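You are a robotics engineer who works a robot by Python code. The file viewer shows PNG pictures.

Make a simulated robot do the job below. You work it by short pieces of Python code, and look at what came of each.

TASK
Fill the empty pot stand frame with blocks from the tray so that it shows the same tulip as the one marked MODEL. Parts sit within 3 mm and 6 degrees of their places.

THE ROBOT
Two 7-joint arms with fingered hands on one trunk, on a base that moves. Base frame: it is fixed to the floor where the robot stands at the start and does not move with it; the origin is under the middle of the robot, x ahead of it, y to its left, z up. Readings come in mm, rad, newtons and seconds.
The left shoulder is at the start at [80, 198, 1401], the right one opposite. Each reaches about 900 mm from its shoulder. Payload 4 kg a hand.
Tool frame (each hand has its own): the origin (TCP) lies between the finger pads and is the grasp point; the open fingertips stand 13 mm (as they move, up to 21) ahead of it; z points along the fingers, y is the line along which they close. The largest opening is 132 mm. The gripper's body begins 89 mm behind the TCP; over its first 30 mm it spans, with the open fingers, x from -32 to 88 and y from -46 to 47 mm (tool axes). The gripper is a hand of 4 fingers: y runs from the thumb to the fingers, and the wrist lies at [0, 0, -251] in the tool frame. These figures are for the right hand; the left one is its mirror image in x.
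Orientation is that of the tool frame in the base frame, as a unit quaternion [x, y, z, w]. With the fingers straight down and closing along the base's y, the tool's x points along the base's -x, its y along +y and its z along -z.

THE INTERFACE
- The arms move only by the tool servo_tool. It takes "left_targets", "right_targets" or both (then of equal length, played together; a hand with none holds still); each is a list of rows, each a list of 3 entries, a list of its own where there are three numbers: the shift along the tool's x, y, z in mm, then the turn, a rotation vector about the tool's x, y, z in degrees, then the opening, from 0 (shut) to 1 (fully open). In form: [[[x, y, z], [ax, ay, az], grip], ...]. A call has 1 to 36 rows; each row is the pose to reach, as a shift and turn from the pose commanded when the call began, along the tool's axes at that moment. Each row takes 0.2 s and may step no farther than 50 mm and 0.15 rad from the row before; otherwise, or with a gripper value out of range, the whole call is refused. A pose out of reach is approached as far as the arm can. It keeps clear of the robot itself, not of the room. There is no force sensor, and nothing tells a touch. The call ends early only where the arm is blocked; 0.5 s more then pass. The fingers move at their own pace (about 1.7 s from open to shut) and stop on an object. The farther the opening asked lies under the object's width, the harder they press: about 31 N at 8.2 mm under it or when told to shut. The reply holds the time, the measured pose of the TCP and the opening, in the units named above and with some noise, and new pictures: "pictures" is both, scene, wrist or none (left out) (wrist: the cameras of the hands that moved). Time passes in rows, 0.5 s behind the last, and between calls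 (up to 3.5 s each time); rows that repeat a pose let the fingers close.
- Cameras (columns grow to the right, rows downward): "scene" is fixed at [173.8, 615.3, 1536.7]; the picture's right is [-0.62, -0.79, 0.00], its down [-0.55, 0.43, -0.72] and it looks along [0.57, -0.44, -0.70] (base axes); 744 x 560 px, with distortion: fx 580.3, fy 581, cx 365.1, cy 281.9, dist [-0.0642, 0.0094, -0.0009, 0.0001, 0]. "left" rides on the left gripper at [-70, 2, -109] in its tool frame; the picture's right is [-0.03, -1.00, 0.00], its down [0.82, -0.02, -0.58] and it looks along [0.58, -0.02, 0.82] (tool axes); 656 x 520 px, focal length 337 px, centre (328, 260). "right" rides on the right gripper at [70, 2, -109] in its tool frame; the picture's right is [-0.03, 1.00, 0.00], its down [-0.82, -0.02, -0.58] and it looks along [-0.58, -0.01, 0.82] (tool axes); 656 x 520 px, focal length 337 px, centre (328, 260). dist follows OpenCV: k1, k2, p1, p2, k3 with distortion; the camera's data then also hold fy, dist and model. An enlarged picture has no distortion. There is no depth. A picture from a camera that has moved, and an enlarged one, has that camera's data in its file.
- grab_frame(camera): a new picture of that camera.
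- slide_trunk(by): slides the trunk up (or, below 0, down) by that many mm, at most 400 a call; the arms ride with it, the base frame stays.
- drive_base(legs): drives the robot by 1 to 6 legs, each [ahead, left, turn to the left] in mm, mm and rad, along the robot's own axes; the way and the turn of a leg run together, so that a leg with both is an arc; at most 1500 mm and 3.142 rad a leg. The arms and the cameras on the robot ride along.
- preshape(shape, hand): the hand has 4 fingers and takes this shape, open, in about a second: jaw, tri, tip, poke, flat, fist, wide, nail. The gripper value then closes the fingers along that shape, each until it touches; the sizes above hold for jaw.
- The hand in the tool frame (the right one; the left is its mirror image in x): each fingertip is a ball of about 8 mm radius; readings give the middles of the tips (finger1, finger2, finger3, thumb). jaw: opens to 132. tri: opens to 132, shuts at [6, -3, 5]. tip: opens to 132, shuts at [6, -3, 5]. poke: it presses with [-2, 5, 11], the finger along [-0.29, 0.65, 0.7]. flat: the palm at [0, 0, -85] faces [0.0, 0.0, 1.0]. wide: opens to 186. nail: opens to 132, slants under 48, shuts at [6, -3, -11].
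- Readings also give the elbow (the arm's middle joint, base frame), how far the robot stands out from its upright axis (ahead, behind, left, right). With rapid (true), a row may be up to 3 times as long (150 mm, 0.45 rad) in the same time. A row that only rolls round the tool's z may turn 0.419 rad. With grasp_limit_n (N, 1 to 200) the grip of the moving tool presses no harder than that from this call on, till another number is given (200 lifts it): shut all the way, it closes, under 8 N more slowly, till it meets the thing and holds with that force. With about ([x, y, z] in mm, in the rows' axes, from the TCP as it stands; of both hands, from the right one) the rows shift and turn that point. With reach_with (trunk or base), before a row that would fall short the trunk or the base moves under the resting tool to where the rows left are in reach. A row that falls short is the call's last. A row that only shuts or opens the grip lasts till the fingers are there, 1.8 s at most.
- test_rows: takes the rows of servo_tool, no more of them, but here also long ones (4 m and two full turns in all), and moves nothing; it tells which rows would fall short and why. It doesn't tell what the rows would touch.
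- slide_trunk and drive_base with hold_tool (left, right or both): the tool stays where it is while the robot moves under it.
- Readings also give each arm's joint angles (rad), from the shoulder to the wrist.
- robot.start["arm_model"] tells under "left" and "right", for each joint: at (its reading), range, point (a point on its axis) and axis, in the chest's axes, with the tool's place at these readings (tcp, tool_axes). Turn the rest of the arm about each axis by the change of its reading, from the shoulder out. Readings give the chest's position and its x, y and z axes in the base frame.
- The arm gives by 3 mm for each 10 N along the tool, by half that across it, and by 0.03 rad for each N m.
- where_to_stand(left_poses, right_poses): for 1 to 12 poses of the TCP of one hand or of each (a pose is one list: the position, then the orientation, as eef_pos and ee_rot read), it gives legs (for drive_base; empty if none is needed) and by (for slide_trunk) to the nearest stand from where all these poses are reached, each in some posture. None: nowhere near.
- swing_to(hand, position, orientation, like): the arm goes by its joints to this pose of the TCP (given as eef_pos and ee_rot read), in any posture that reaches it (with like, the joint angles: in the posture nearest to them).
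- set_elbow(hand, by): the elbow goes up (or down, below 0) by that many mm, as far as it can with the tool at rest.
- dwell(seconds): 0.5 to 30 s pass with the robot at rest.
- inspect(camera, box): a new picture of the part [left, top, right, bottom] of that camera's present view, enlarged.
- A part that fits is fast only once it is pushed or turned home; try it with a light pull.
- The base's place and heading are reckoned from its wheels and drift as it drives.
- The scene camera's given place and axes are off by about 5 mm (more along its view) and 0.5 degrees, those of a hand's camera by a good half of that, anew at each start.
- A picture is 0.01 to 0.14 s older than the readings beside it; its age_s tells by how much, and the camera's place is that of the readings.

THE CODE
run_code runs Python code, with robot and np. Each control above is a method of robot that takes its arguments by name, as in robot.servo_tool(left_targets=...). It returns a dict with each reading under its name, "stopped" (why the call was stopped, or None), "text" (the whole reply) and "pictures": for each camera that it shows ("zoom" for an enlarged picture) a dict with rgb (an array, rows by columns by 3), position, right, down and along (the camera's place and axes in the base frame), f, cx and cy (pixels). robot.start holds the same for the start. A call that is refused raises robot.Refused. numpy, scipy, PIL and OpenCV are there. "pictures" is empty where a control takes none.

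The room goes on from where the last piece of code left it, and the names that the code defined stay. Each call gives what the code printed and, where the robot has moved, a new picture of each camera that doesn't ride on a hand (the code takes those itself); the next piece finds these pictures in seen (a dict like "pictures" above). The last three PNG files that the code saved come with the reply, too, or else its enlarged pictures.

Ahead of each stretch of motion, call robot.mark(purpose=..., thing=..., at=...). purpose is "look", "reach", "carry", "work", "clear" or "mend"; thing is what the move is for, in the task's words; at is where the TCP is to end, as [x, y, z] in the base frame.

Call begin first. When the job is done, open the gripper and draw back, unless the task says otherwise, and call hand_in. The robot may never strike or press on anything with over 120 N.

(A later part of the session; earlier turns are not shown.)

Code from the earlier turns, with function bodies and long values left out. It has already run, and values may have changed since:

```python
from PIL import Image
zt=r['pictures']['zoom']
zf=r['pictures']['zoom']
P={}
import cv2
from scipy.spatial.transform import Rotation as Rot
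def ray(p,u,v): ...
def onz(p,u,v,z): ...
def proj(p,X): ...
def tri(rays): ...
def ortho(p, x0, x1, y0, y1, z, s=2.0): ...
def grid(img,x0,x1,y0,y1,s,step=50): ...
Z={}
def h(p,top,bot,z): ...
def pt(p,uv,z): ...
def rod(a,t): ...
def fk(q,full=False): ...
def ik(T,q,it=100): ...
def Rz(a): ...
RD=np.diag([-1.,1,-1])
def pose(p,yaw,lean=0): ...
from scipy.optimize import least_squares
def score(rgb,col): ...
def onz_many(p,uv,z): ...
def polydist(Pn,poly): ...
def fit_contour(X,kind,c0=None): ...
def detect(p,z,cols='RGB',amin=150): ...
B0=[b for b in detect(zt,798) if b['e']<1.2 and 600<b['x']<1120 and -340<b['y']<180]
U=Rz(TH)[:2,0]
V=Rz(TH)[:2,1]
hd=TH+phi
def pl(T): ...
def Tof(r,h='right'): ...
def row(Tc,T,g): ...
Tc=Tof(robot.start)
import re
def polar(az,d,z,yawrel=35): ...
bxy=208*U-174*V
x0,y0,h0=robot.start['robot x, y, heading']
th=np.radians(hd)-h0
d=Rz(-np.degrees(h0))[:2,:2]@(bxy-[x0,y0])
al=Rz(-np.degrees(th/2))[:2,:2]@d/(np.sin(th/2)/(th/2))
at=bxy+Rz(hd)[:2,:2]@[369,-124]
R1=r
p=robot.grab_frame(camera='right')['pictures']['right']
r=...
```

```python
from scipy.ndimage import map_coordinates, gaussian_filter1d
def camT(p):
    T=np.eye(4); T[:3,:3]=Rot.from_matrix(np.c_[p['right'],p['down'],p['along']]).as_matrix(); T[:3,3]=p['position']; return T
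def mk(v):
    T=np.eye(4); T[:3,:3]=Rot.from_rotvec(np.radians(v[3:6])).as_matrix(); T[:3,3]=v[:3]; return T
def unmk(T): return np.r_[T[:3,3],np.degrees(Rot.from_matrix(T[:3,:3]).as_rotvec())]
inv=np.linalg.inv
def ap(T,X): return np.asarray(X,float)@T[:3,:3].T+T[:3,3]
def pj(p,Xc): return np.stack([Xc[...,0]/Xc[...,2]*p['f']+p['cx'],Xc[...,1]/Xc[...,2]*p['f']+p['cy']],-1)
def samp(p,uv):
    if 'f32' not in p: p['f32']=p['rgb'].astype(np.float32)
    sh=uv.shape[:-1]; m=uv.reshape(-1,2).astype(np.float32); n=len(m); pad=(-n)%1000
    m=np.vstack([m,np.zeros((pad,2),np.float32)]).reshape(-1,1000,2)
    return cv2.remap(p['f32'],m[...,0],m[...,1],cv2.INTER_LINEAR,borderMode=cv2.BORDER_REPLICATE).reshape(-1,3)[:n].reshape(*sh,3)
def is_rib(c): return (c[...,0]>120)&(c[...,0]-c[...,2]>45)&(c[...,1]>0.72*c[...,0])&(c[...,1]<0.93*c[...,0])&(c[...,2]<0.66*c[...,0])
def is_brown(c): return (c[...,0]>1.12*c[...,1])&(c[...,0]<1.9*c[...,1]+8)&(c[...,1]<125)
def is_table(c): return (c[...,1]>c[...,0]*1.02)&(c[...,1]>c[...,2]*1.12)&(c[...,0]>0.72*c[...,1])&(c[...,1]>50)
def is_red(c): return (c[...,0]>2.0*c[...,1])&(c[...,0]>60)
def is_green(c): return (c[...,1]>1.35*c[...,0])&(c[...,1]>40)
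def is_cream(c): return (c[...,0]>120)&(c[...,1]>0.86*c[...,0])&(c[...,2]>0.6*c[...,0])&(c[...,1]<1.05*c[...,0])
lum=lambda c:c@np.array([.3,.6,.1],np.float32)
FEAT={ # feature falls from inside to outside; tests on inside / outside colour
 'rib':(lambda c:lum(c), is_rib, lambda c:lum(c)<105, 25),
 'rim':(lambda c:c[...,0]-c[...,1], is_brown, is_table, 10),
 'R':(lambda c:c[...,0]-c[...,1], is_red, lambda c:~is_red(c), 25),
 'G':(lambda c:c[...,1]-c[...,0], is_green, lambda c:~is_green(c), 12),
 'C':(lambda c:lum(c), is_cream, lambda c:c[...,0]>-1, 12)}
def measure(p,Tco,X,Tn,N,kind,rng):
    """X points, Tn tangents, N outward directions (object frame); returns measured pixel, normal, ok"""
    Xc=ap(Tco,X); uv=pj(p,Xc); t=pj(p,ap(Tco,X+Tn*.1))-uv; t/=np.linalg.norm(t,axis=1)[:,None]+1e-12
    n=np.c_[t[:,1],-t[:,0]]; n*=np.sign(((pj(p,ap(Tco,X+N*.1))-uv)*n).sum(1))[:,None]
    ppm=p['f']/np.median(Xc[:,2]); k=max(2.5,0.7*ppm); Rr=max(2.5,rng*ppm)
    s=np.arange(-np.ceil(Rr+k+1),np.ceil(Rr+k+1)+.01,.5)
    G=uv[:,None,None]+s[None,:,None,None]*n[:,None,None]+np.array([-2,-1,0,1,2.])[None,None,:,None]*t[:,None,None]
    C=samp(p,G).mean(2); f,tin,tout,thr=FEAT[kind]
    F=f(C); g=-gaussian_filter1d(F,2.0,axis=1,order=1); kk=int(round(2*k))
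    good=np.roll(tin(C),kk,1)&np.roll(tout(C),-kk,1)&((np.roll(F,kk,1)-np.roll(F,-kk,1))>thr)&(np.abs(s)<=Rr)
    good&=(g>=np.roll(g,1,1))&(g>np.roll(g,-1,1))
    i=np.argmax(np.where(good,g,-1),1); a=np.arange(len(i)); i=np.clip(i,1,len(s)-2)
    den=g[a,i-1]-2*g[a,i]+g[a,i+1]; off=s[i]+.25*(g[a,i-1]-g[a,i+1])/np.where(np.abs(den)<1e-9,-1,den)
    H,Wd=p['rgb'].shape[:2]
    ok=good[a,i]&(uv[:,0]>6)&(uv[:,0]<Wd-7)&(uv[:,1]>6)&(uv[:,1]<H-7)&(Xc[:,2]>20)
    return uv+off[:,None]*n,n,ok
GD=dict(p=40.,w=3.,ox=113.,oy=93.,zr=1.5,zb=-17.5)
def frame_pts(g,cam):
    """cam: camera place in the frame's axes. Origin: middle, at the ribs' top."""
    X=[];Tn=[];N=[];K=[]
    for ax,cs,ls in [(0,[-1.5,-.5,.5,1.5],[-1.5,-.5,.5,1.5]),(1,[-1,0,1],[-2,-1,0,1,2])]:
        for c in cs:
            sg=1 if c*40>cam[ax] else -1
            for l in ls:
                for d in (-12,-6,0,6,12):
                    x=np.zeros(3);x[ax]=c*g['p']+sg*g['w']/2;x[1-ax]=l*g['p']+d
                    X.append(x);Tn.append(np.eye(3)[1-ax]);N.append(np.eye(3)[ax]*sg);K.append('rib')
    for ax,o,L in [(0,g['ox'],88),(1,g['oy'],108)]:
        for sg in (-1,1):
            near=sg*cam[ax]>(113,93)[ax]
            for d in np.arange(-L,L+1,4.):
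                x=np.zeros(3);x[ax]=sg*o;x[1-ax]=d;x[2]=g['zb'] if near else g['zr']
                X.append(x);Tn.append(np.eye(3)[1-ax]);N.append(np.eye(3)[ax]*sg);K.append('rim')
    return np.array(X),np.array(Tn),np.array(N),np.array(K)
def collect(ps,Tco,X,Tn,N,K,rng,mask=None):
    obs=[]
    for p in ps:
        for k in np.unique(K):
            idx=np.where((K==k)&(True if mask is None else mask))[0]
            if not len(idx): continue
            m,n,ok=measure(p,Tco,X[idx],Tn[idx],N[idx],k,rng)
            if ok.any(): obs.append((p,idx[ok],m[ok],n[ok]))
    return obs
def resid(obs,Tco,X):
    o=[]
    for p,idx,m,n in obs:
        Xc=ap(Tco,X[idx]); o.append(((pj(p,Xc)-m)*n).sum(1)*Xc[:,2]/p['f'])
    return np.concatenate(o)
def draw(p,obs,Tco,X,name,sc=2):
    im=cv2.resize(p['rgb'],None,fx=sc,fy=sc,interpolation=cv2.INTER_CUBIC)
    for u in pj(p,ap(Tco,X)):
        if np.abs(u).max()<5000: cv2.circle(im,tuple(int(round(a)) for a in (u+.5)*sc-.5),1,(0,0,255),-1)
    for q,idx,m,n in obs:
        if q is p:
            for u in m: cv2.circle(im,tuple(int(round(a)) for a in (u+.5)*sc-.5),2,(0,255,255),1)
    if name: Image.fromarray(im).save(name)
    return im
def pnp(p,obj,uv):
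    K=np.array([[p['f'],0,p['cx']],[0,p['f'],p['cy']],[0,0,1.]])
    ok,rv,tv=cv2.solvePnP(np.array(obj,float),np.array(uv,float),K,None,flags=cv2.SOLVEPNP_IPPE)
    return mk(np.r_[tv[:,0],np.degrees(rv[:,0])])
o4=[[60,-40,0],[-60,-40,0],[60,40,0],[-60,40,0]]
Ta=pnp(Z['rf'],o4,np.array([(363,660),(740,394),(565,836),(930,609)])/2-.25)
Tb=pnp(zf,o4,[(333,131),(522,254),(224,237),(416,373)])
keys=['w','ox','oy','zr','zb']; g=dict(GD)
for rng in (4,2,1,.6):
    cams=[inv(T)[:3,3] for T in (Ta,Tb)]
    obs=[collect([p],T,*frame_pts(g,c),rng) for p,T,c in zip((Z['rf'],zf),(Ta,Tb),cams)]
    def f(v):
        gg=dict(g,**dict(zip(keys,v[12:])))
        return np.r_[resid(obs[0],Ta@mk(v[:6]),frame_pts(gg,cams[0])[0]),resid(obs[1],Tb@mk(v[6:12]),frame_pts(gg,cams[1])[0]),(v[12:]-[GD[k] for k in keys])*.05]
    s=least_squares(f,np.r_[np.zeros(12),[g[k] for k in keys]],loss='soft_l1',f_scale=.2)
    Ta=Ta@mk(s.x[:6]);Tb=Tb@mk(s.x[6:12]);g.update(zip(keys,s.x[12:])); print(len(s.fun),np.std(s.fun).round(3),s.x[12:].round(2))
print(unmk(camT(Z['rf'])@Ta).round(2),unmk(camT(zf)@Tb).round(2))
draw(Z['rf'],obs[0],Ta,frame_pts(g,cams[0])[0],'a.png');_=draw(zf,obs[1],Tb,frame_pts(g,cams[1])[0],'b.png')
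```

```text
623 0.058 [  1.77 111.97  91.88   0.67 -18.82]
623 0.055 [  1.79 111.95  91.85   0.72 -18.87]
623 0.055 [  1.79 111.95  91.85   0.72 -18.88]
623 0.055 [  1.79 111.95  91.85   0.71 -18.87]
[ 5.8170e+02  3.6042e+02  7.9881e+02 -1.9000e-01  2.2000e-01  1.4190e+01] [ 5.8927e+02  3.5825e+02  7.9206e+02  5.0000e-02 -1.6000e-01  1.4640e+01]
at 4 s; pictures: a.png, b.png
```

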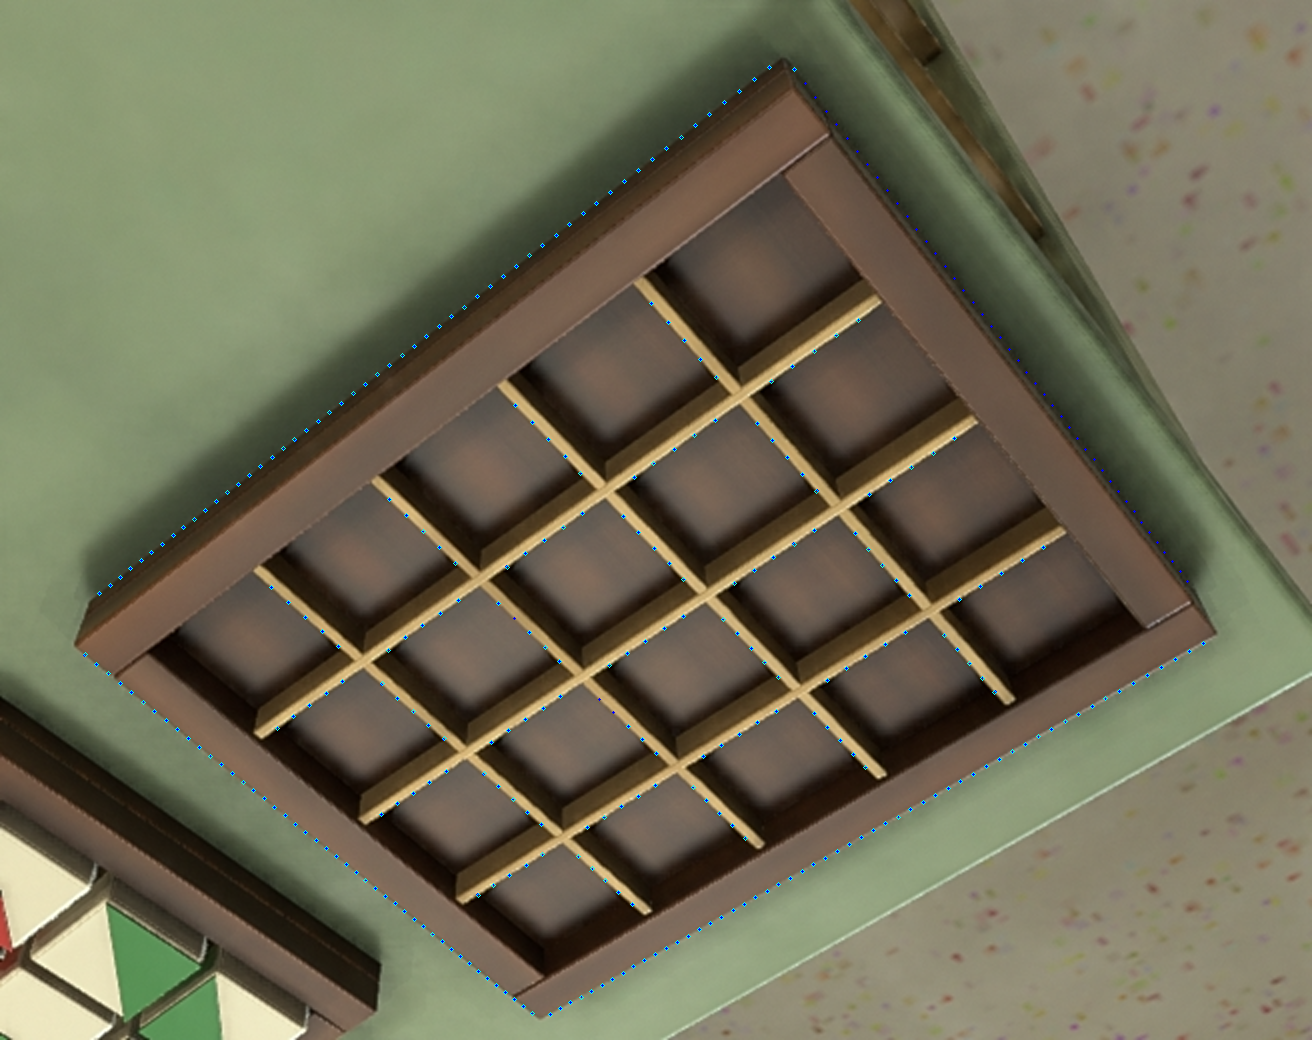

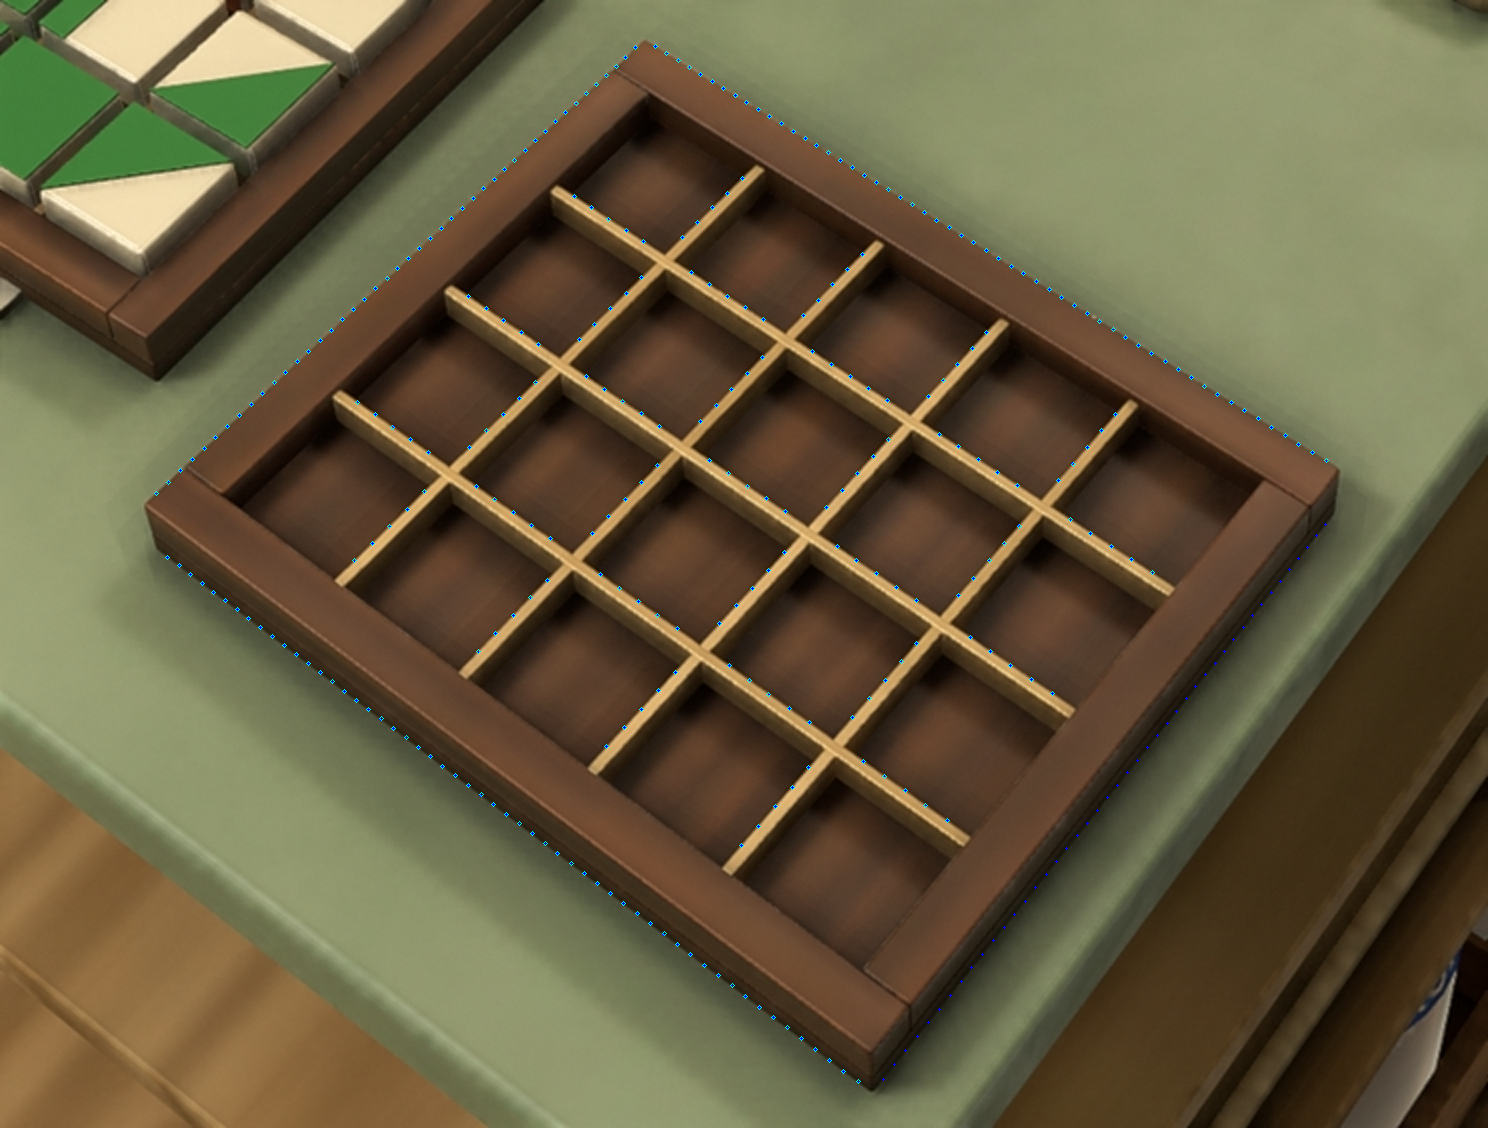

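```python
BD=dict(s=17.3,t=0.4,sw=9.0)
def block_pts(kind,col,cam,g=None,n=12):
    """origin: middle of the paint's top"""
    g=g or BD; s=g['s']
    poly={'full':[[s,s],[-s,s],[-s,-s],[s,-s]],'diag':[[s,s],[-s,s],[s,-s]],'stripe':[[s,s],[s-g['sw'],s],[s-g['sw'],-s],[s,-s]]}[kind]
    poly=np.c_[poly,np.zeros(len(poly))]; X=[];Tn=[];N=[]
    for i in range(len(poly)):
        a,b=poly[i],poly[(i+1)%len(poly)]; L=np.linalg.norm(b-a); t=(b-a)/L; nn=np.array([t[1],-t[0],0])
        near=(cam-a)@nn>0
        for f in (np.linspace(.1,.9,n) if L>15 else np.linspace(.25,.75,n//2)):
            X.append(a+(b-a)*f-[0,0,g['t']*near]);Tn.append(t);N.append(nn)
    return np.array(X),np.array(Tn),np.array(N),np.array([col]*len(X))
def Tb_(x,y,z,a): return mk(np.array([x,y,z,0,0,a],float))
def fit_block(ps,Tplane,b,rngs=(5,2.5,1.2,.7),Tcam=None):
    """Tplane: block's guess in the camera; fit x,y,yaw in its own plane"""
    T=Tplane.copy()
    for rng in rngs:
        M=block_pts(b['kind'],b['col'],inv(T)[:3,3]); obs=collect(ps,T,*M,rng)
        if sum(len(o[1]) for o in obs)<10: return None,0,9,obs
        s=least_squares(lambda v:np.r_[resid(obs,T@Tb_(v[0],v[1],0,v[2]),M[0]),v*.01],np.zeros(3),loss='soft_l1',f_scale=.3)
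        T=T@Tb_(s.x[0],s.x[1],0,s.x[2])
    return T,len(s.fun)-3,np.std(s.fun),obs
def yawof(T): return np.degrees(np.arctan2(T[1,0],T[0,0]))
BL=[dict(b) for b in B0]+[dict(col='G',kind='diag',x=893,y=-162,a=-171.),dict(col='G',kind='diag',x=1077,y=-163,a=-92.)]
ZB=801.
for i,b in enumerate(BL):
    b['id']=i; X=np.array([b['x'],b['y'],798.]); o=zt['position']; X=o+(X-o)*(ZB-o[2])/(798-o[2])
    if b['col']!='B':
        T,n,e,obs=fit_block([zt],inv(camT(zt))@Tb_(*X,b['a']),b); T=camT(zt)@T; X=T[:3,3]; b['a']=yawof(T)
    else: n=e=0
    b['x'],b['y']=X[:2]; print(i,b['col'],b['kind'],X.round(1),round(b['a'],1),n,round(e,2))
def sqdist(pt,b):
    q=np.abs((np.asarray(pt)-[b['x'],b['y']])@Rz(b['a'])[:2,:2])-17.5
    return np.linalg.norm(np.maximum(q,0))+min(q.max(),0)
for b in BL:
    if b['col']=='B' or b['id']==7: continue
    o=[]
    for ax in (0,90):
        d=Rz(b['a']+ax)[:2,0]
        o.append(min((round(sqdist(np.array([b['x'],b['y']])+sg*31*d,c)-8,1),c['id']) for c in BL if c is not b for sg in(1,-1)))
    print(b['id'],b['col'],b['kind'],o)
```

```text
0 R diag [705.5  85.5 801. ] -67.7 36 0.12
1 R full [777.4  85.2 801. ] 91.0 48 0.03
2 R diag [ 729.8 -110.9  801. ] 58.1 34 0.08
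3 R diag [846.8   3.8 801. ] -61.6 34 0.09
4 R full [ 766.1 -182.   801. ] 5.0 48 0.07
5 R diag [954.7  51.9 801. ] -103.3 33 0.13
6 R diag [880.1 -49.6 801. ] -52.1 33 0.11
7 R stripe [ 758.3 -248.8  801. ] 13.3 36 0.11
8 R full [ 781.7 -296.4  801. ] 22.3 48 0.05
9 R diag [1015.8  -45.6  801. ] 67.1 34 0.14
10 R full [ 913.7 -278.6  801. ] 99.9 47 0.07
11 R full [1026.5 -191.8  801. ] 24.7 48 0.07
12 R full [1019.5 -248.6  801. ] 24.3 48 0.07
13 G diag [651.5  30.1 801. ] -30.0 33 0.05
14 G stripe [705.1 -49.7 801. ] 39.9 36 0.03
15 G diag [961.3 139.4 801. ] 67.4 33 0.1
16 G stripe [802.4 -57.9 801. ] -80.4 35 0.08
17 G full [ 826.4 -110.4  801. ] 66.7 48 0.06
18 G full [ 969.4 -198.8  801. ] 40.1 48 0.13
19 B diag [771.6  -7.3 801. ] -79.9 0 0
20 B full [903.6 105.7 801. ] 13.0 0 0
21 B diag [ 852.2 -300.5  801. ] -171.1 0 0
22 G diag [ 891.4 -159.   801. ] -169.4 32 0.07
23 G diag [1073.7 -159.5  801. ] -92.4 30 0.15
0 R diag [(np.float64(36.2), 1), (np.float64(17.4), 1)]
1 R full [(np.float64(34.0), 19), (np.float64(12.0), 0)]
2 R diag [(np.float64(27.6), 14), (np.float64(12.1), 14)]
3 R diag [(np.float64(6.5), 6), (np.float64(18.9), 16)]
4 R full [(np.float64(41.7), 2), (np.float64(7.1), 7)]
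5 R diag [(np.float64(27.6), 15), (np.float64(24.8), 20)]
6 R diag [(np.float64(6.7), 3), (np.float64(24.4), 17)]
8 R full [(np.float64(13.8), 21), (np.float64(-4.4), 7)]
9 R diag [(np.float64(68.8), 5), (np.float64(59.2), 5)]
10 R full [(np.float64(39.2), 21), (np.float64(7.7), 21)]
11 R full [(np.float64(-5.3), 23), (np.float64(4.4), 12)]
12 R full [(np.float64(23.4), 11), (np.float64(4.4), 11)]
13 G diag [(np.float64(41.1), 14), (np.float64(21.0), 0)]
14 G stripe [(np.float64(20.5), 19), (np.float64(5.3), 2)]
15 G diag [(np.float64(20.3), 20), (np.float64(21.3), 20)]
16 G stripe [(np.float64(-0.1), 19), (np.float64(15.4), 6)]
17 G full [(np.float64(10.8), 16), (np.float64(13.4), 16)]
18 G full [(np.float64(3.1), 11), (np.float64(10.6), 12)]
22 G diag [(np.float64(32.3), 17), (np.float64(36.1), 17)]
23 G diag [(np.float64(16.8), 11), (np.float64(4.9), 11)]
at 4 s; pictures: none, as the robot has not moved
```

```python
Z['rb']=robot.inspect(camera='right', box=[0,0,230,184])['pictures']['zoom']
pz=Z['rb']; Tc_=camT(pz)
for b in detect(pz,803,'RG'): print(b)
def path_rows(Ts,gs,vmax=46.,wmax=.138,acc=2.2,end_hold=0):
    """Ts: dense poses. trapezoid timing; returns poses and grips per row"""
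    Pn=np.array([T[:3,3] for T in Ts]); Rs=Rot.from_matrix([T[:3,:3] for T in Ts])
    vm=np.broadcast_to(vmax,len(Ts))[1:]
    ds=np.maximum(np.linalg.norm(np.diff(Pn,axis=0),axis=1)/vm,(Rs[1:]*Rs[:-1].inv()).magnitude()/wmax)+1e-9
    s=np.r_[0,np.cumsum(ds)]; L=s[-1]
    n=int(np.ceil(L+acc if L>acc else 2*np.sqrt(L*acc))); n=max(n,2)
    tt=np.linspace(0,n,400); ta=min(acc,n/2); vv=np.minimum(1,np.minimum(tt,n-tt)/ta); ss=np.r_[0,np.cumsum((vv[1:]+vv[:-1])/2)]; ss*=L/ss[-1]
    sk=np.interp(np.arange(1,n+1),tt,ss); sk[-1]=L
    from scipy.spatial.transform import Slerp
    Rk=Slerp(s,Rs)(np.clip(sk,0,L)).as_matrix(); out=[]
    for k in range(n):
        T=np.eye(4);T[:3,:3]=Rk[k];T[:3,3]=[np.interp(sk[k],s,Pn[:,j]) for j in range(3)]
        out.append((T,float(np.interp(sk[k],s,np.broadcast_to(gs,len(Ts))))))
    return out+[out[-1]]*end_hold
def bez(C,n=120):
    from math import comb
    C=np.array(C,float); t=np.linspace(0,1,n)[:,None]; m=len(C)-1
    return sum(comb(m,i)*t**i*(1-t)**(m-i)*C[i] for i in range(m+1))
def tyaw(T): return yawof(T[:3,:3]@RD)
def unwrap(y,c): return (y-c+180)%360-180+c
def blend(Ta,Tb,Pn,w,dyaw=None):
    if dyaw is None: dyaw=unwrap(tyaw(Tb)-tyaw(Ta),0)
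    res=Rot.from_matrix((Rz(dyaw)@Ta[:3,:3]).T@Tb[:3,:3]).as_rotvec(); out=[]
    for p_,k in zip(Pn,w):
        T=np.eye(4);T[:3,:3]=Rz(dyaw*k)@Ta[:3,:3]@Rot.from_rotvec(res*k).as_matrix();T[:3,3]=p_;out.append(T)
    return out
ST=dict(T=Tof(R1),g=1.,r=R1)
ST['T']=pose((np.array(R1['right_eef_pos'])+[515.9,173.3,1048.9])/2,65.62)
LOG=[]
def test(rows):
    t=robot.test_rows(right_targets=[row(ST['T'],T,g) for T,g in rows])['text']; return t.split('\n')[0]
def run(rows,check=True,**kw):
    if check:
        t=test(rows)
        if not t.startswith('every row'): raise RuntimeError(t)
    r=robot.servo_tool(right_targets=[row(ST['T'],T,g) for T,g in rows],pictures='wrist',**kw)
    if r['stopped']: print('STOPPED',r['stopped'],r['text'])
    ST.update(T=rows[-1][0].copy(),g=rows[-1][1],r=r,p=r['pictures']['right'])
    LOG.append(dict(T=ST['T'],r={k:v for k,v in r.items() if k!='pictures'},cam=camT(ST['p'])))
    if r['stopped']: raise RuntimeError('stopped')
    return r
def brief(r=None):
    r=r or ST['r']; print('t',r['time'],'pos',r['right_eef_pos'],'err',(np.array(r['right_eef_pos'])-ST['T'][:3,3]).round(1),'w',r['right_width'],'tips',r['right_fingertips'],'q',r['right_joint angles'],'trunk',r['chest position'])
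Th=pose([646+8,31+14,852],60)
Pn=bez([ST['T'][:3,3],[560,170,930],[650,120,860],Th[:3,3]])
rows=path_rows(blend(ST['T'],Th,Pn,np.linspace(0,1,120)),np.interp(np.linspace(0,1,120),[0,.5,1],[1,.42,.42]))
print(len(rows),test(rows))
```

```text
{'col': 'R', 'kind': 'full', 'x': np.float64(771.1029217890823), 'y': np.float64(85.42230520950055), 'a': np.float64(90.74698459077564), 'e': np.float64(0.2199032084329196), 'A': 1227.2376363906078}
{'col': 'R', 'kind': 'diag', 'x': np.float64(698.7704203585713), 'y': np.float64(86.30670197706122), 'a': np.float64(-67.78471504013663), 'e': np.float64(0.09565864956984953), 'A': 606.7256813191343}
{'col': 'G', 'kind': 'diag', 'x': np.float64(643.9311496399763), 'y': np.float64(30.387302424280705), 'a': np.float64(-30.09333774025515), 'e': np.float64(0.5392689246380812), 'A': 569.8074447419785}
9 every row is in reach
at 4 s; pictures: scene, 141_zoom.png
```

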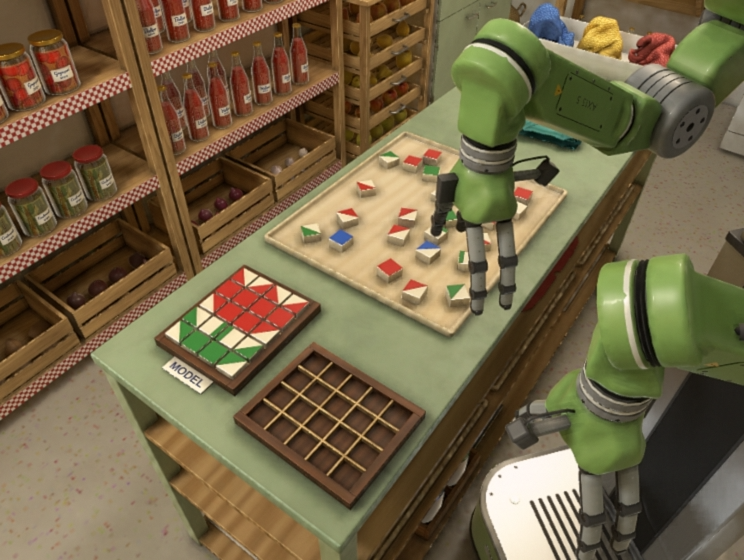

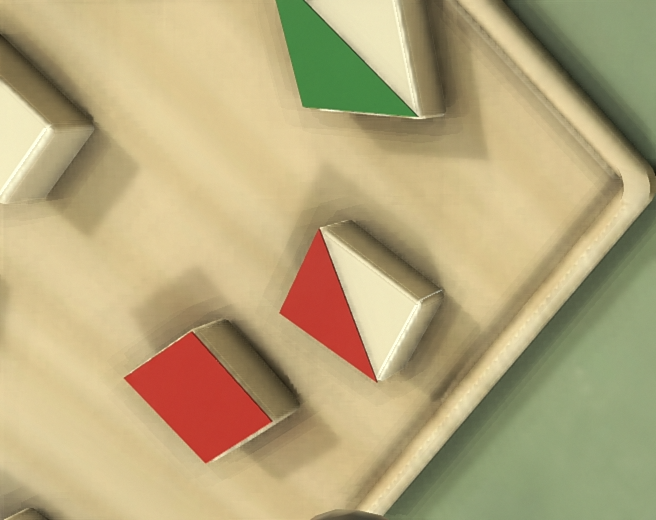

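```python
Th=pose([644+9,30.4+15.6,852],60)
Pn=bez([ST['T'][:3,3],[560,170,930],[650,120,860],Th[:3,3]])
rows=path_rows(blend(ST['T'],Th,Pn,np.linspace(0,1,120)),np.interp(np.linspace(0,1,120),[0,.5,1],[1,.38,.38]))
robot.mark(purpose='reach',thing='green half block',at=[653.,46.,805.])
r=run(rows); brief()
Image.fromarray(ST['p']['rgb']).resize((1312,1040),Image.BICUBIC).save('a.png')
```

```text
t 7.0 pos [654.7, 45.8, 850.6] err [ 1.7 -0.2 -1.4] w 50.5 tips [[18.2, 32.9, 4.6], [-17.9, 33.5, 4.8], [-17.9, -33.2, 5.1], [17.9, -33.0, 5.3]] q [0.428, -0.724, 0.831, 1.593, 2.424, 2.1, 0.52] trunk [253.0, -109.0, 1388.9]
at 7 s; pictures: scene, a.png
```

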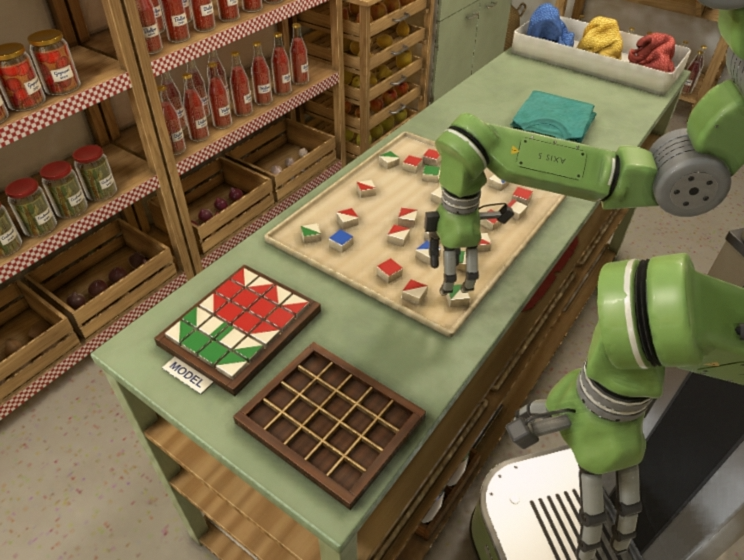

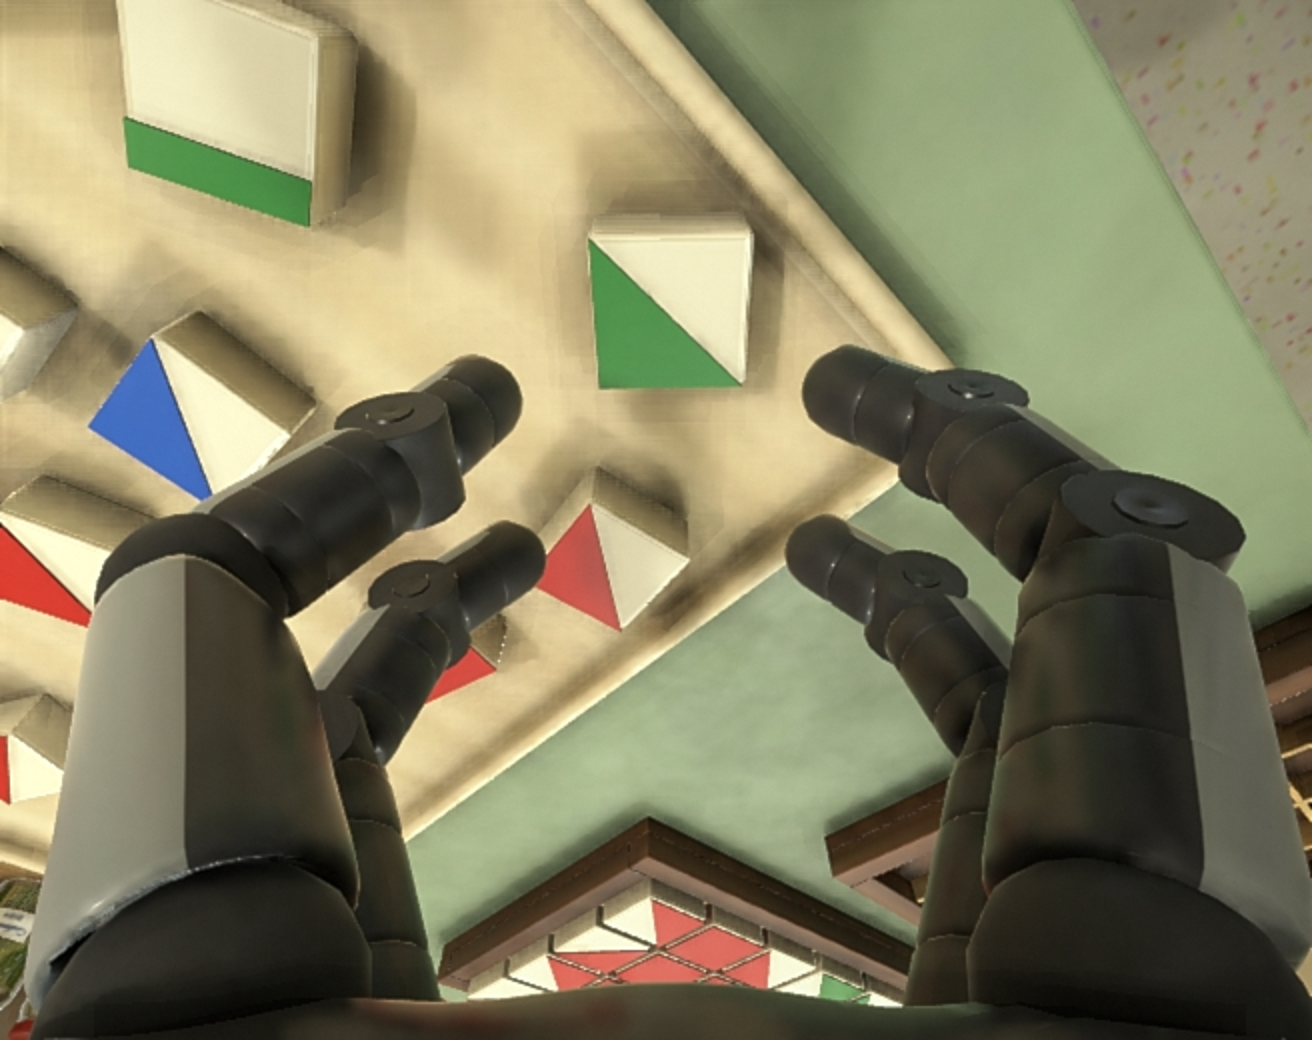

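```python
Z['ft']=robot.inspect(camera='right', box=[205,150,455,340])['pictures']['zoom']
p=Z['ft']; Tt=Tof(ST['r']); Xtc=inv(Tt)@camT(p); print(unmk(Xtc).round(2)); print(unmk(inv(ST['T'])@camT(p)).round(2))
def sphere_outline(p,c,rad):
    d=c/np.linalg.norm(c); a=np.cross(d,[0,1,0]);a/=np.linalg.norm(a);b=np.cross(d,a); L=np.linalg.norm(c)
    t=np.linspace(0,2*np.pi,60)[:,None]; return pj(p,d*(L-rad**2/L)+rad*np.sqrt(1-rad**2/L**2)*(np.cos(t)*a+np.sin(t)*b))
im=cv2.resize(p['rgb'],None,fx=2,fy=2,interpolation=cv2.INTER_CUBIC); im=(255*(im/255.)**.6).astype(np.uint8)
Xn=np.eye(4);Xn[:3,:3]=Xtc[:3,:3];Xn[:3,3]=[70,2,-109]
for c in [(18,33.1,5),(-18,33.1,5),(-18,-33.1,5),(18,-33.1,5)]:
    for u in sphere_outline(p,ap(inv(Xn),c),8): cv2.circle(im,tuple(int(a) for a in u*2+.5),1,(0,255,255),-1)
Image.fromarray(im).save('a.png')
uv=proj(P['scene'],Tt[:3,3]); print(uv)
Z['fs']=robot.inspect(camera='scene', box=[int(uv[0]-60),int(uv[1]-55),int(uv[0]+60),int(uv[1]+35)])['pictures']['zoom']
Image.fromarray(Z['fs']['rgb']).resize((1488,1128),Image.BICUBIC).save('b.png')
```

```text
[  70.66    3.97 -107.96  -27.22  -28.05   88.22]
[  70.1     2.02 -106.5   -27.37  -27.97   88.09]
[453.3238706  273.73063701]
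at 7 s; pictures: a.png, b.png
```

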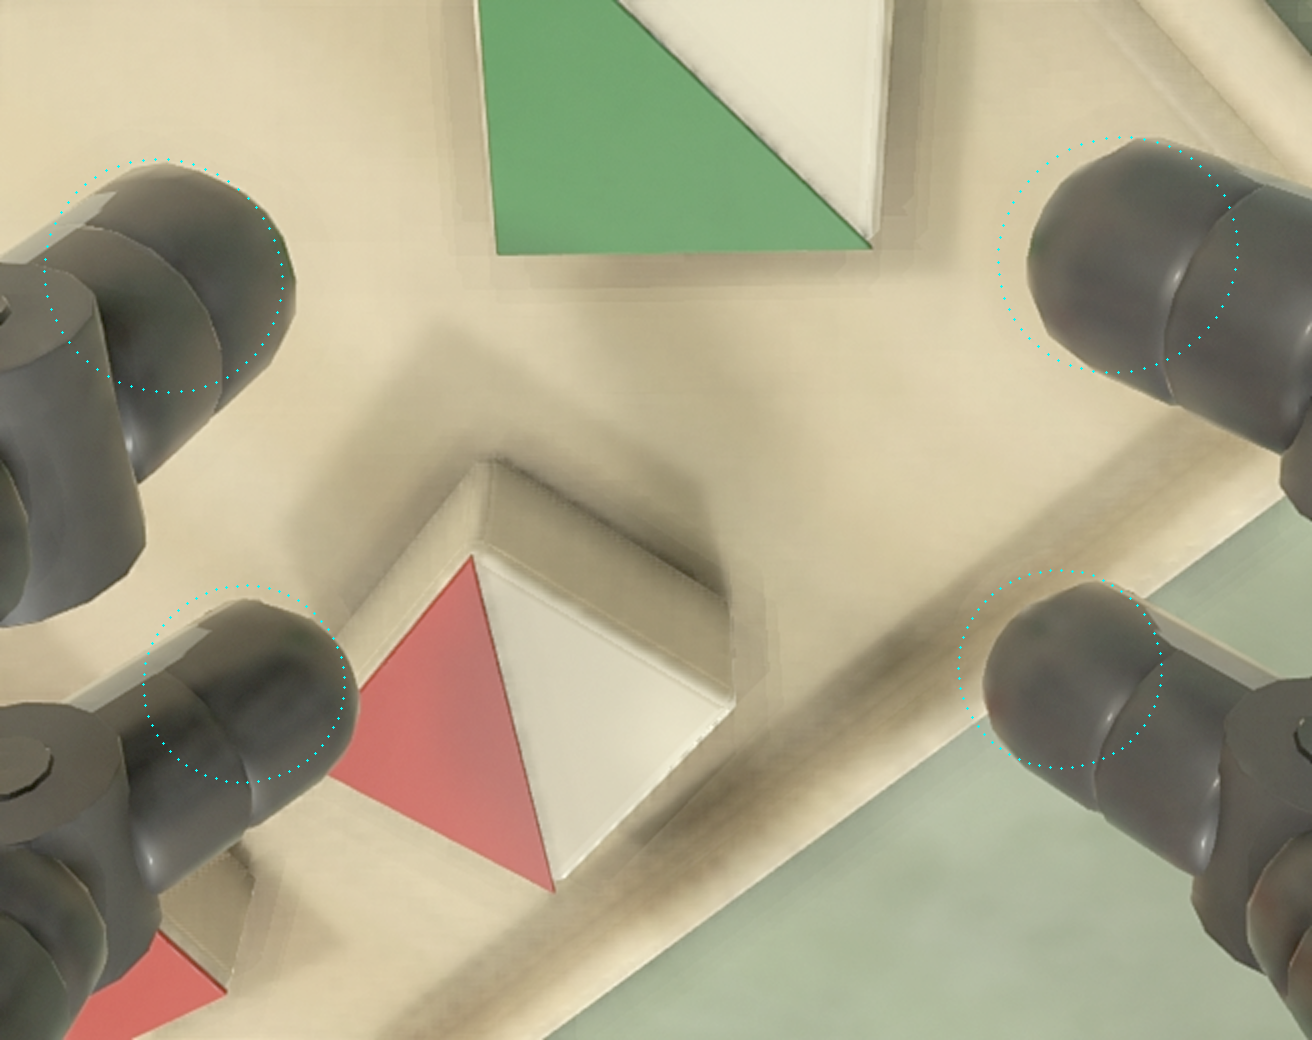

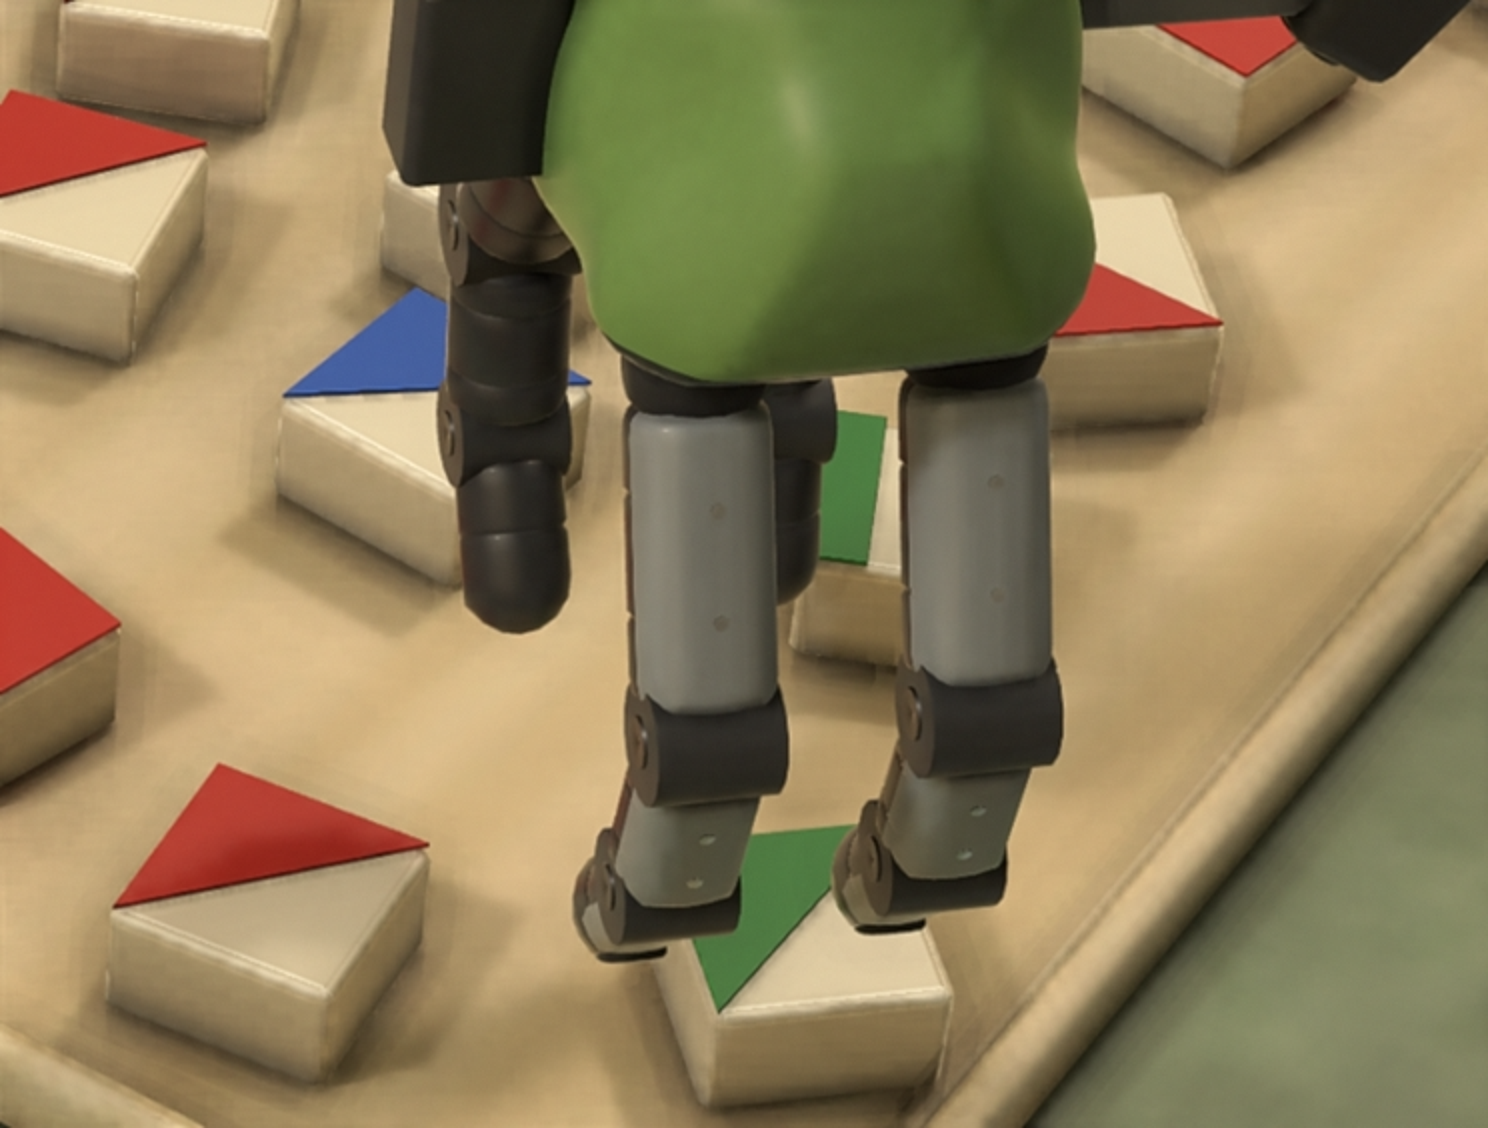

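```python
def tip_edges(p,Xtc,c,half=65,rad=7.6,rng=3.):
    cc=ap(inv(Xtc),c); u0=pj(p,cc); ppm=p['f']/cc[2]
    slant=np.radians(30 if abs(c[1])<50 else 0)
    axd=np.array([0,-np.sign(c[1])*np.sin(slant),np.cos(slant)])
    d=pj(p,ap(inv(Xtc),np.array(c)+axd))-u0; a0=np.arctan2(d[1],d[0]); out=[]
    for a in a0+np.radians(np.linspace(-half,half,27)):
        n=np.array([np.cos(a),np.sin(a)]); s=np.arange((rad-rng)*ppm,(rad+rng+2)*ppm,.25)
        G=u0+s[:,None]*n
        if G.min()<2 or G[:,0].max()>p['rgb'].shape[1]-3 or G[:,1].max()>p['rgb'].shape[0]-3: continue
        L=lum(samp(p,G)); gr=gaussian_filter1d(L,3,order=1); i=gr.argmax()
        if gr[i]>1.5: out.append(G[i])
    return np.array(out)
views=[(Z['ft'],33.1,[0,1,2,3]),(P['r1'],74,[0,1,2,3]),(Z['rm'],74,[2]),(Z['leg'],74,[0]),(Z['leg2'],74,[3])]
SG=[(1,1),(-1,1),(-1,-1),(1,-1)]
Xn=np.eye(4); Xn[:3,:3]=(inv(Tof(R1))@camT(P['r1']))[:3,:3]; Xn[:3,3]=[70,2,-109]
Xe=Xn.copy()
for it in range(2):
    E=[(p,np.array([18*SG[k][0],y*SG[k][1],5.]),tip_edges(p,Xe,[18*SG[k][0],y*SG[k][1],5.])) for p,y,ks in views for k in ks]
    def f(v,det=False):
        X=Xn.copy(); X[:3,3]+=v[:3]; X[:3,:3]=Rot.from_rotvec(np.radians(v[3:6])).as_matrix()@Xn[:3,:3]; o=[]
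        for p,c,e in E:
            if not len(e): continue
            cc=ap(inv(X),c); d=np.c_[(e-[p['cx'],p['cy']])/p['f'],np.ones(len(e))]; d/=np.linalg.norm(d,axis=1)[:,None]
            o.append(np.linalg.norm(np.cross(d,cc),axis=1)-v[6])
        if det: return X,o
        return np.r_[np.concatenate(o),v[3:6]*2]
    s=least_squares(f,np.r_[np.zeros(6),7.6],loss='soft_l1',f_scale=.3); Xe,o=f(s.x,True)
    print(s.x.round(2),[(len(a),a.mean().round(2),a.std().round(2)) for a in o])
p=Z['ft']; im=cv2.resize(p['rgb'],None,fx=2,fy=2,interpolation=cv2.INTER_CUBIC); im=(255*(im/255.)**.6).astype(np.uint8)
for c in [(18,33.1,5),(-18,33.1,5),(-18,-33.1,5),(18,-33.1,5)]:
    for u in sphere_outline(p,ap(inv(Xe),c),s.x[6]): cv2.circle(im,tuple(int(a) for a in u*2+.5),1,(0,255,255),-1)
Image.fromarray(im).save('a.png')
```

```text
[-1.8  -1.37  0.58 -0.11  0.97 -0.    7.75] [(27, np.float64(-0.04), np.float64(0.08)), (27, np.float64(-0.16), np.float64(0.23)), (27, np.float64(-0.03), np.float64(0.2)), (27, np.float64(0.06), np.float64(0.17)), (27, np.float64(0.14), np.float64(0.1)), (27, np.float64(0.12), np.float64(0.27)), (27, np.float64(0.02), np.float64(0.47)), (27, np.float64(-0.01), np.float64(0.18)), (15, np.float64(0.53), np.float64(0.64)), (12, np.float64(-0.16), np.float64(0.06)), (6, np.float64(-0.07), np.float64(0.19))]
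[-1.58 -1.22  0.86 -0.07  0.85  0.03  7.81] [(27, np.float64(-0.04), np.float64(0.17)), (27, np.float64(-0.09), np.float64(0.25)), (27, np.float64(-0.07), np.float64(0.2)), (27, np.float64(0.0), np.float64(0.12)), (27, np.float64(0.14), np.float64(0.1)), (27, np.float64(0.13), np.float64(0.3)), (27, np.float64(-0.04), np.float64(0.37)), (27, np.float64(0.08), np.float64(0.63)), (19, np.float64(0.77), np.float64(0.92)), (14, np.float64(-0.13), np.float64(0.06)), (9, np.float64(0.23), np.float64(0.77))]
at 7 s; pictures: a.png
```

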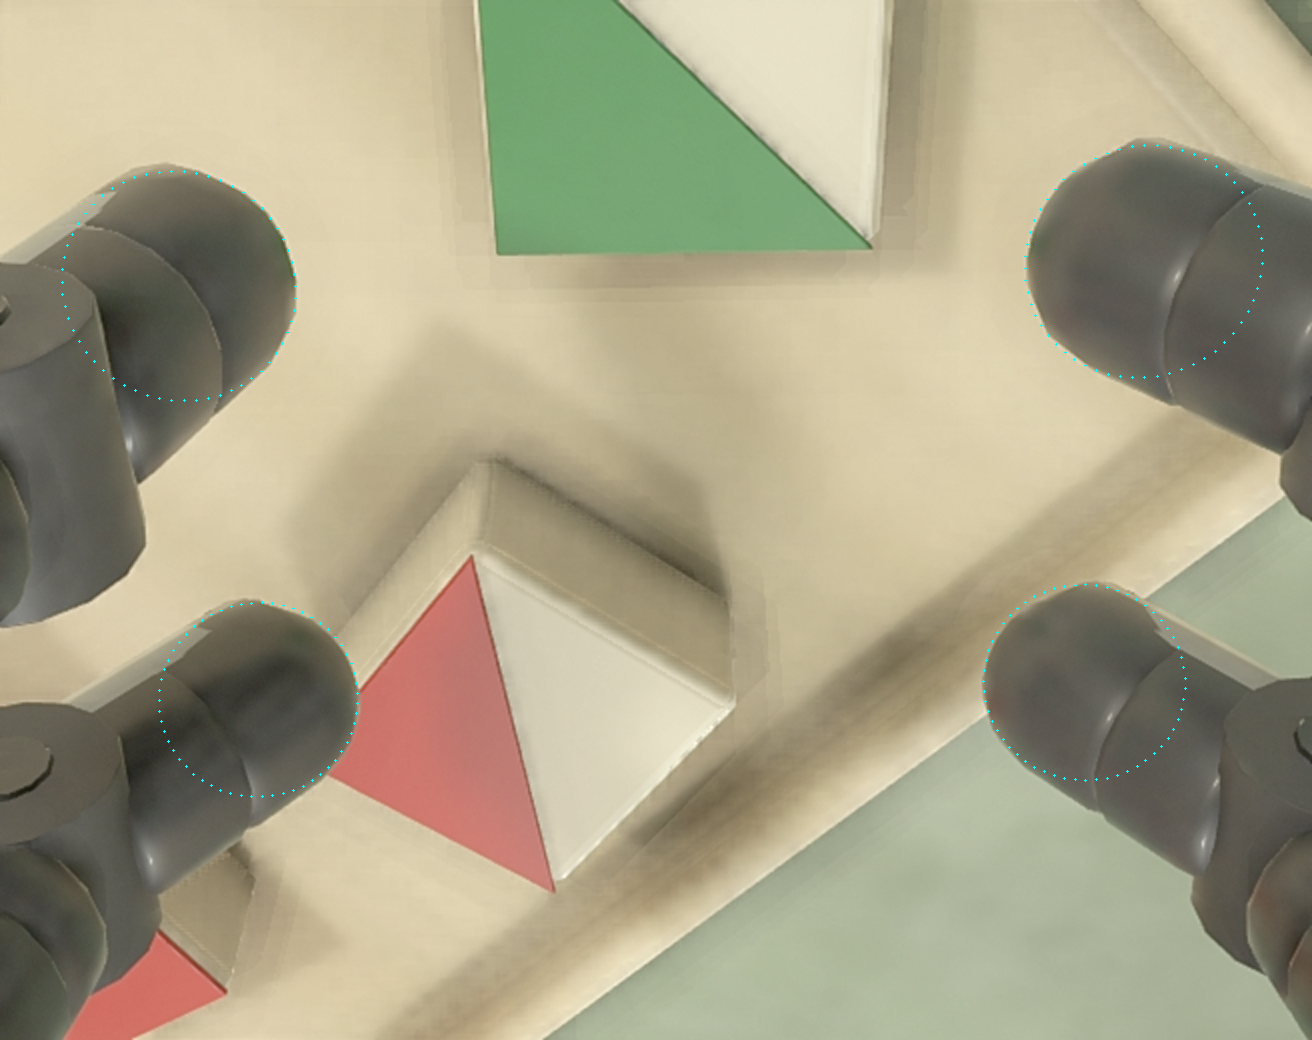

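```python
def zoom_at(T_cam_pts,cam='right',p=None,margin=8,minw=110):
    p=p or ST['p']; uv=pj(p,T_cam_pts); lo=uv.min(0)-margin; hi=uv.max(0)+margin; c=(lo+hi)/2
    H,Wd=p['rgb'].shape[:2]; w=min(Wd,max(hi[0]-lo[0],(hi[1]-lo[1])*Wd/H,minw)); hh=w*H/Wd
    l=np.clip(c[0]-w/2,0,Wd-w); t=np.clip(c[1]-hh/2,0,H-hh)
    return robot.inspect(camera=cam,box=[int(l),int(t),int(l+w),int(t+hh)])['pictures']['zoom']
CUBE=np.array([[x,y,z] for x in(-18,18) for y in(-18,18) for z in(0,-20)],float)
# mount tilt from the level frame
n_=(camT(Z['rf'])@Ta)[:3,2]; dR=Rot.align_vectors([[0,0,1]],[n_])[0].as_matrix(); Rt=Tof(R1)[:3,:3]
Xr=Xn.copy(); Xr[:3,:3]=Rt.T@dR@Rt@Xn[:3,:3]; print('tilt',np.degrees(Rot.from_matrix(Rt.T@dR@Rt).as_rotvec()))
def f(v,det=False):
    X=Xr.copy(); X[:3,3]+=v[:3]; X[:3,:3]=Rz(v[3])@Xr[:3,:3]; o=[]
    for p,c,e in E[:8]:
        cc=ap(inv(X),c); d=np.c_[(e-[p['cx'],p['cy']])/p['f'],np.ones(len(e))]; d/=np.linalg.norm(d,axis=1)[:,None]
        o.append(np.linalg.norm(np.cross(d,cc),axis=1)-v[4])
    return X if det else np.concatenate(o)
s=least_squares(f,np.r_[np.zeros(4),7.6],loss='soft_l1',f_scale=.3); XC=f(s.x,True); print(s.x.round(2),s.fun.std())
print('pinch middle in cam',ap(inv(XC),[0,0,5]),ap(inv(Xe),[0,0,5]))
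DX=inv(Xn)@XC   # correction of a reported camera pose
C2=camT(ST['p'])@DX; C1=camT(Z['rb'])@DX
obsB=[]
for i in (13,14,0):
    b=BL[i]; Tw=Tb_(b['x']-7,b['y']+.5,805,b['a']); pz=zoom_at(ap(inv(C2)@Tw,CUBE)); Z['c%d'%i]=pz
    T,n,e,obs=fit_block([pz],inv(C2)@Tw,b); print(i,unmk(C2@T).round(2),n,e); obsB.append((i,1,obs,inv(T)[:3,3],C2@T))
for i in (13,0,1):
    b=BL[i]; Tw=Tb_(b['x']-7,b['y']+.5,805,b['a'])
    T,n,e,obs=fit_block([Z['rb']],inv(C1)@Tw,b); print(i,unmk(C1@T).round(2),n,e); obsB.append((i,0,obs,inv(T)[:3,3],C1@T))
ids=[13,14,0,1]; init={o[0]:o[4] for o in obsB}
def f(v):
    g=dict(s=v[1],t=v[2],sw=v[3]); o=[]; Cs=[C1,C2.copy()]; Cs[1][:3,3]+=v[4:7]; Cs[1][:3,:3]=Rot.from_rotvec(np.radians(v[7:10])).as_matrix()@Cs[1][:3,:3]
    for i,k,obs,cam,_ in obsB:
        j=ids.index(i); w=v[10+3*j:13+3*j]; T=Tb_(init[i][0,3]+w[0],init[i][1,3]+w[1],v[0],yawof(init[i])+w[2])
        o.append(resid(obs,inv(Cs[k])@T,block_pts(BL[i]['kind'],BL[i]['col'],cam,g)[0])/.1)
    return np.r_[np.concatenate(o),v[4:7]/1.,v[7:10]/.15]
s=least_squares(f,np.r_[805,17.3,.4,9,np.zeros(18)],loss='soft_l1'); print(s.x.round(2),s.fun.std())
Image.fromarray(Z['c13']['rgb']).resize((1312,1040),Image.BICUBIC).save('a.png')
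```

```text
tilt [ 8.76699608e-02 -2.74877435e-01 -1.50349300e-04]
[ 0.54 -0.78  2.53  0.07  7.91] 0.39139303114661045
pinch middle in cam [  1.29319697  -7.36359413 131.70376379] [  1.39711632  -7.47673145 132.00626009]
13 [640.69  30.82 805.     0.    -0.   -30.21] 36 0.01443952407856583
14 [693.79 -49.64 805.     0.    -0.    39.7 ] 36 0.05412422471510792
0 [694.94  85.99 805.    -0.    -0.   -67.87] 30 0.011823801185053674
13 [643.67  31.66 805.    -0.    -0.   -30.34] 30 0.02585492650050977
0 [698.2   86.87 805.    -0.    -0.   -67.98] 36 0.023858589769323393
1 [770.13  85.87 805.     0.     0.    90.6 ] 48 0.029240362215353803
[ 8.0563e+02  1.7320e+01  2.4000e-01  9.3000e+00  2.4400e+00  8.4000e-01
  3.6000e-01  9.0000e-02 -7.0000e-02 -9.0000e-02 -3.4000e-01  1.3000e-01
  2.0000e-02  2.5300e+00  1.0800e+00 -1.0000e-01 -4.7000e-01  6.0000e-02
  1.0000e-02 -5.7000e-01  5.0000e-02 -0.0000e+00] 0.4205374066841124
at 7 s; pictures: a.png
```

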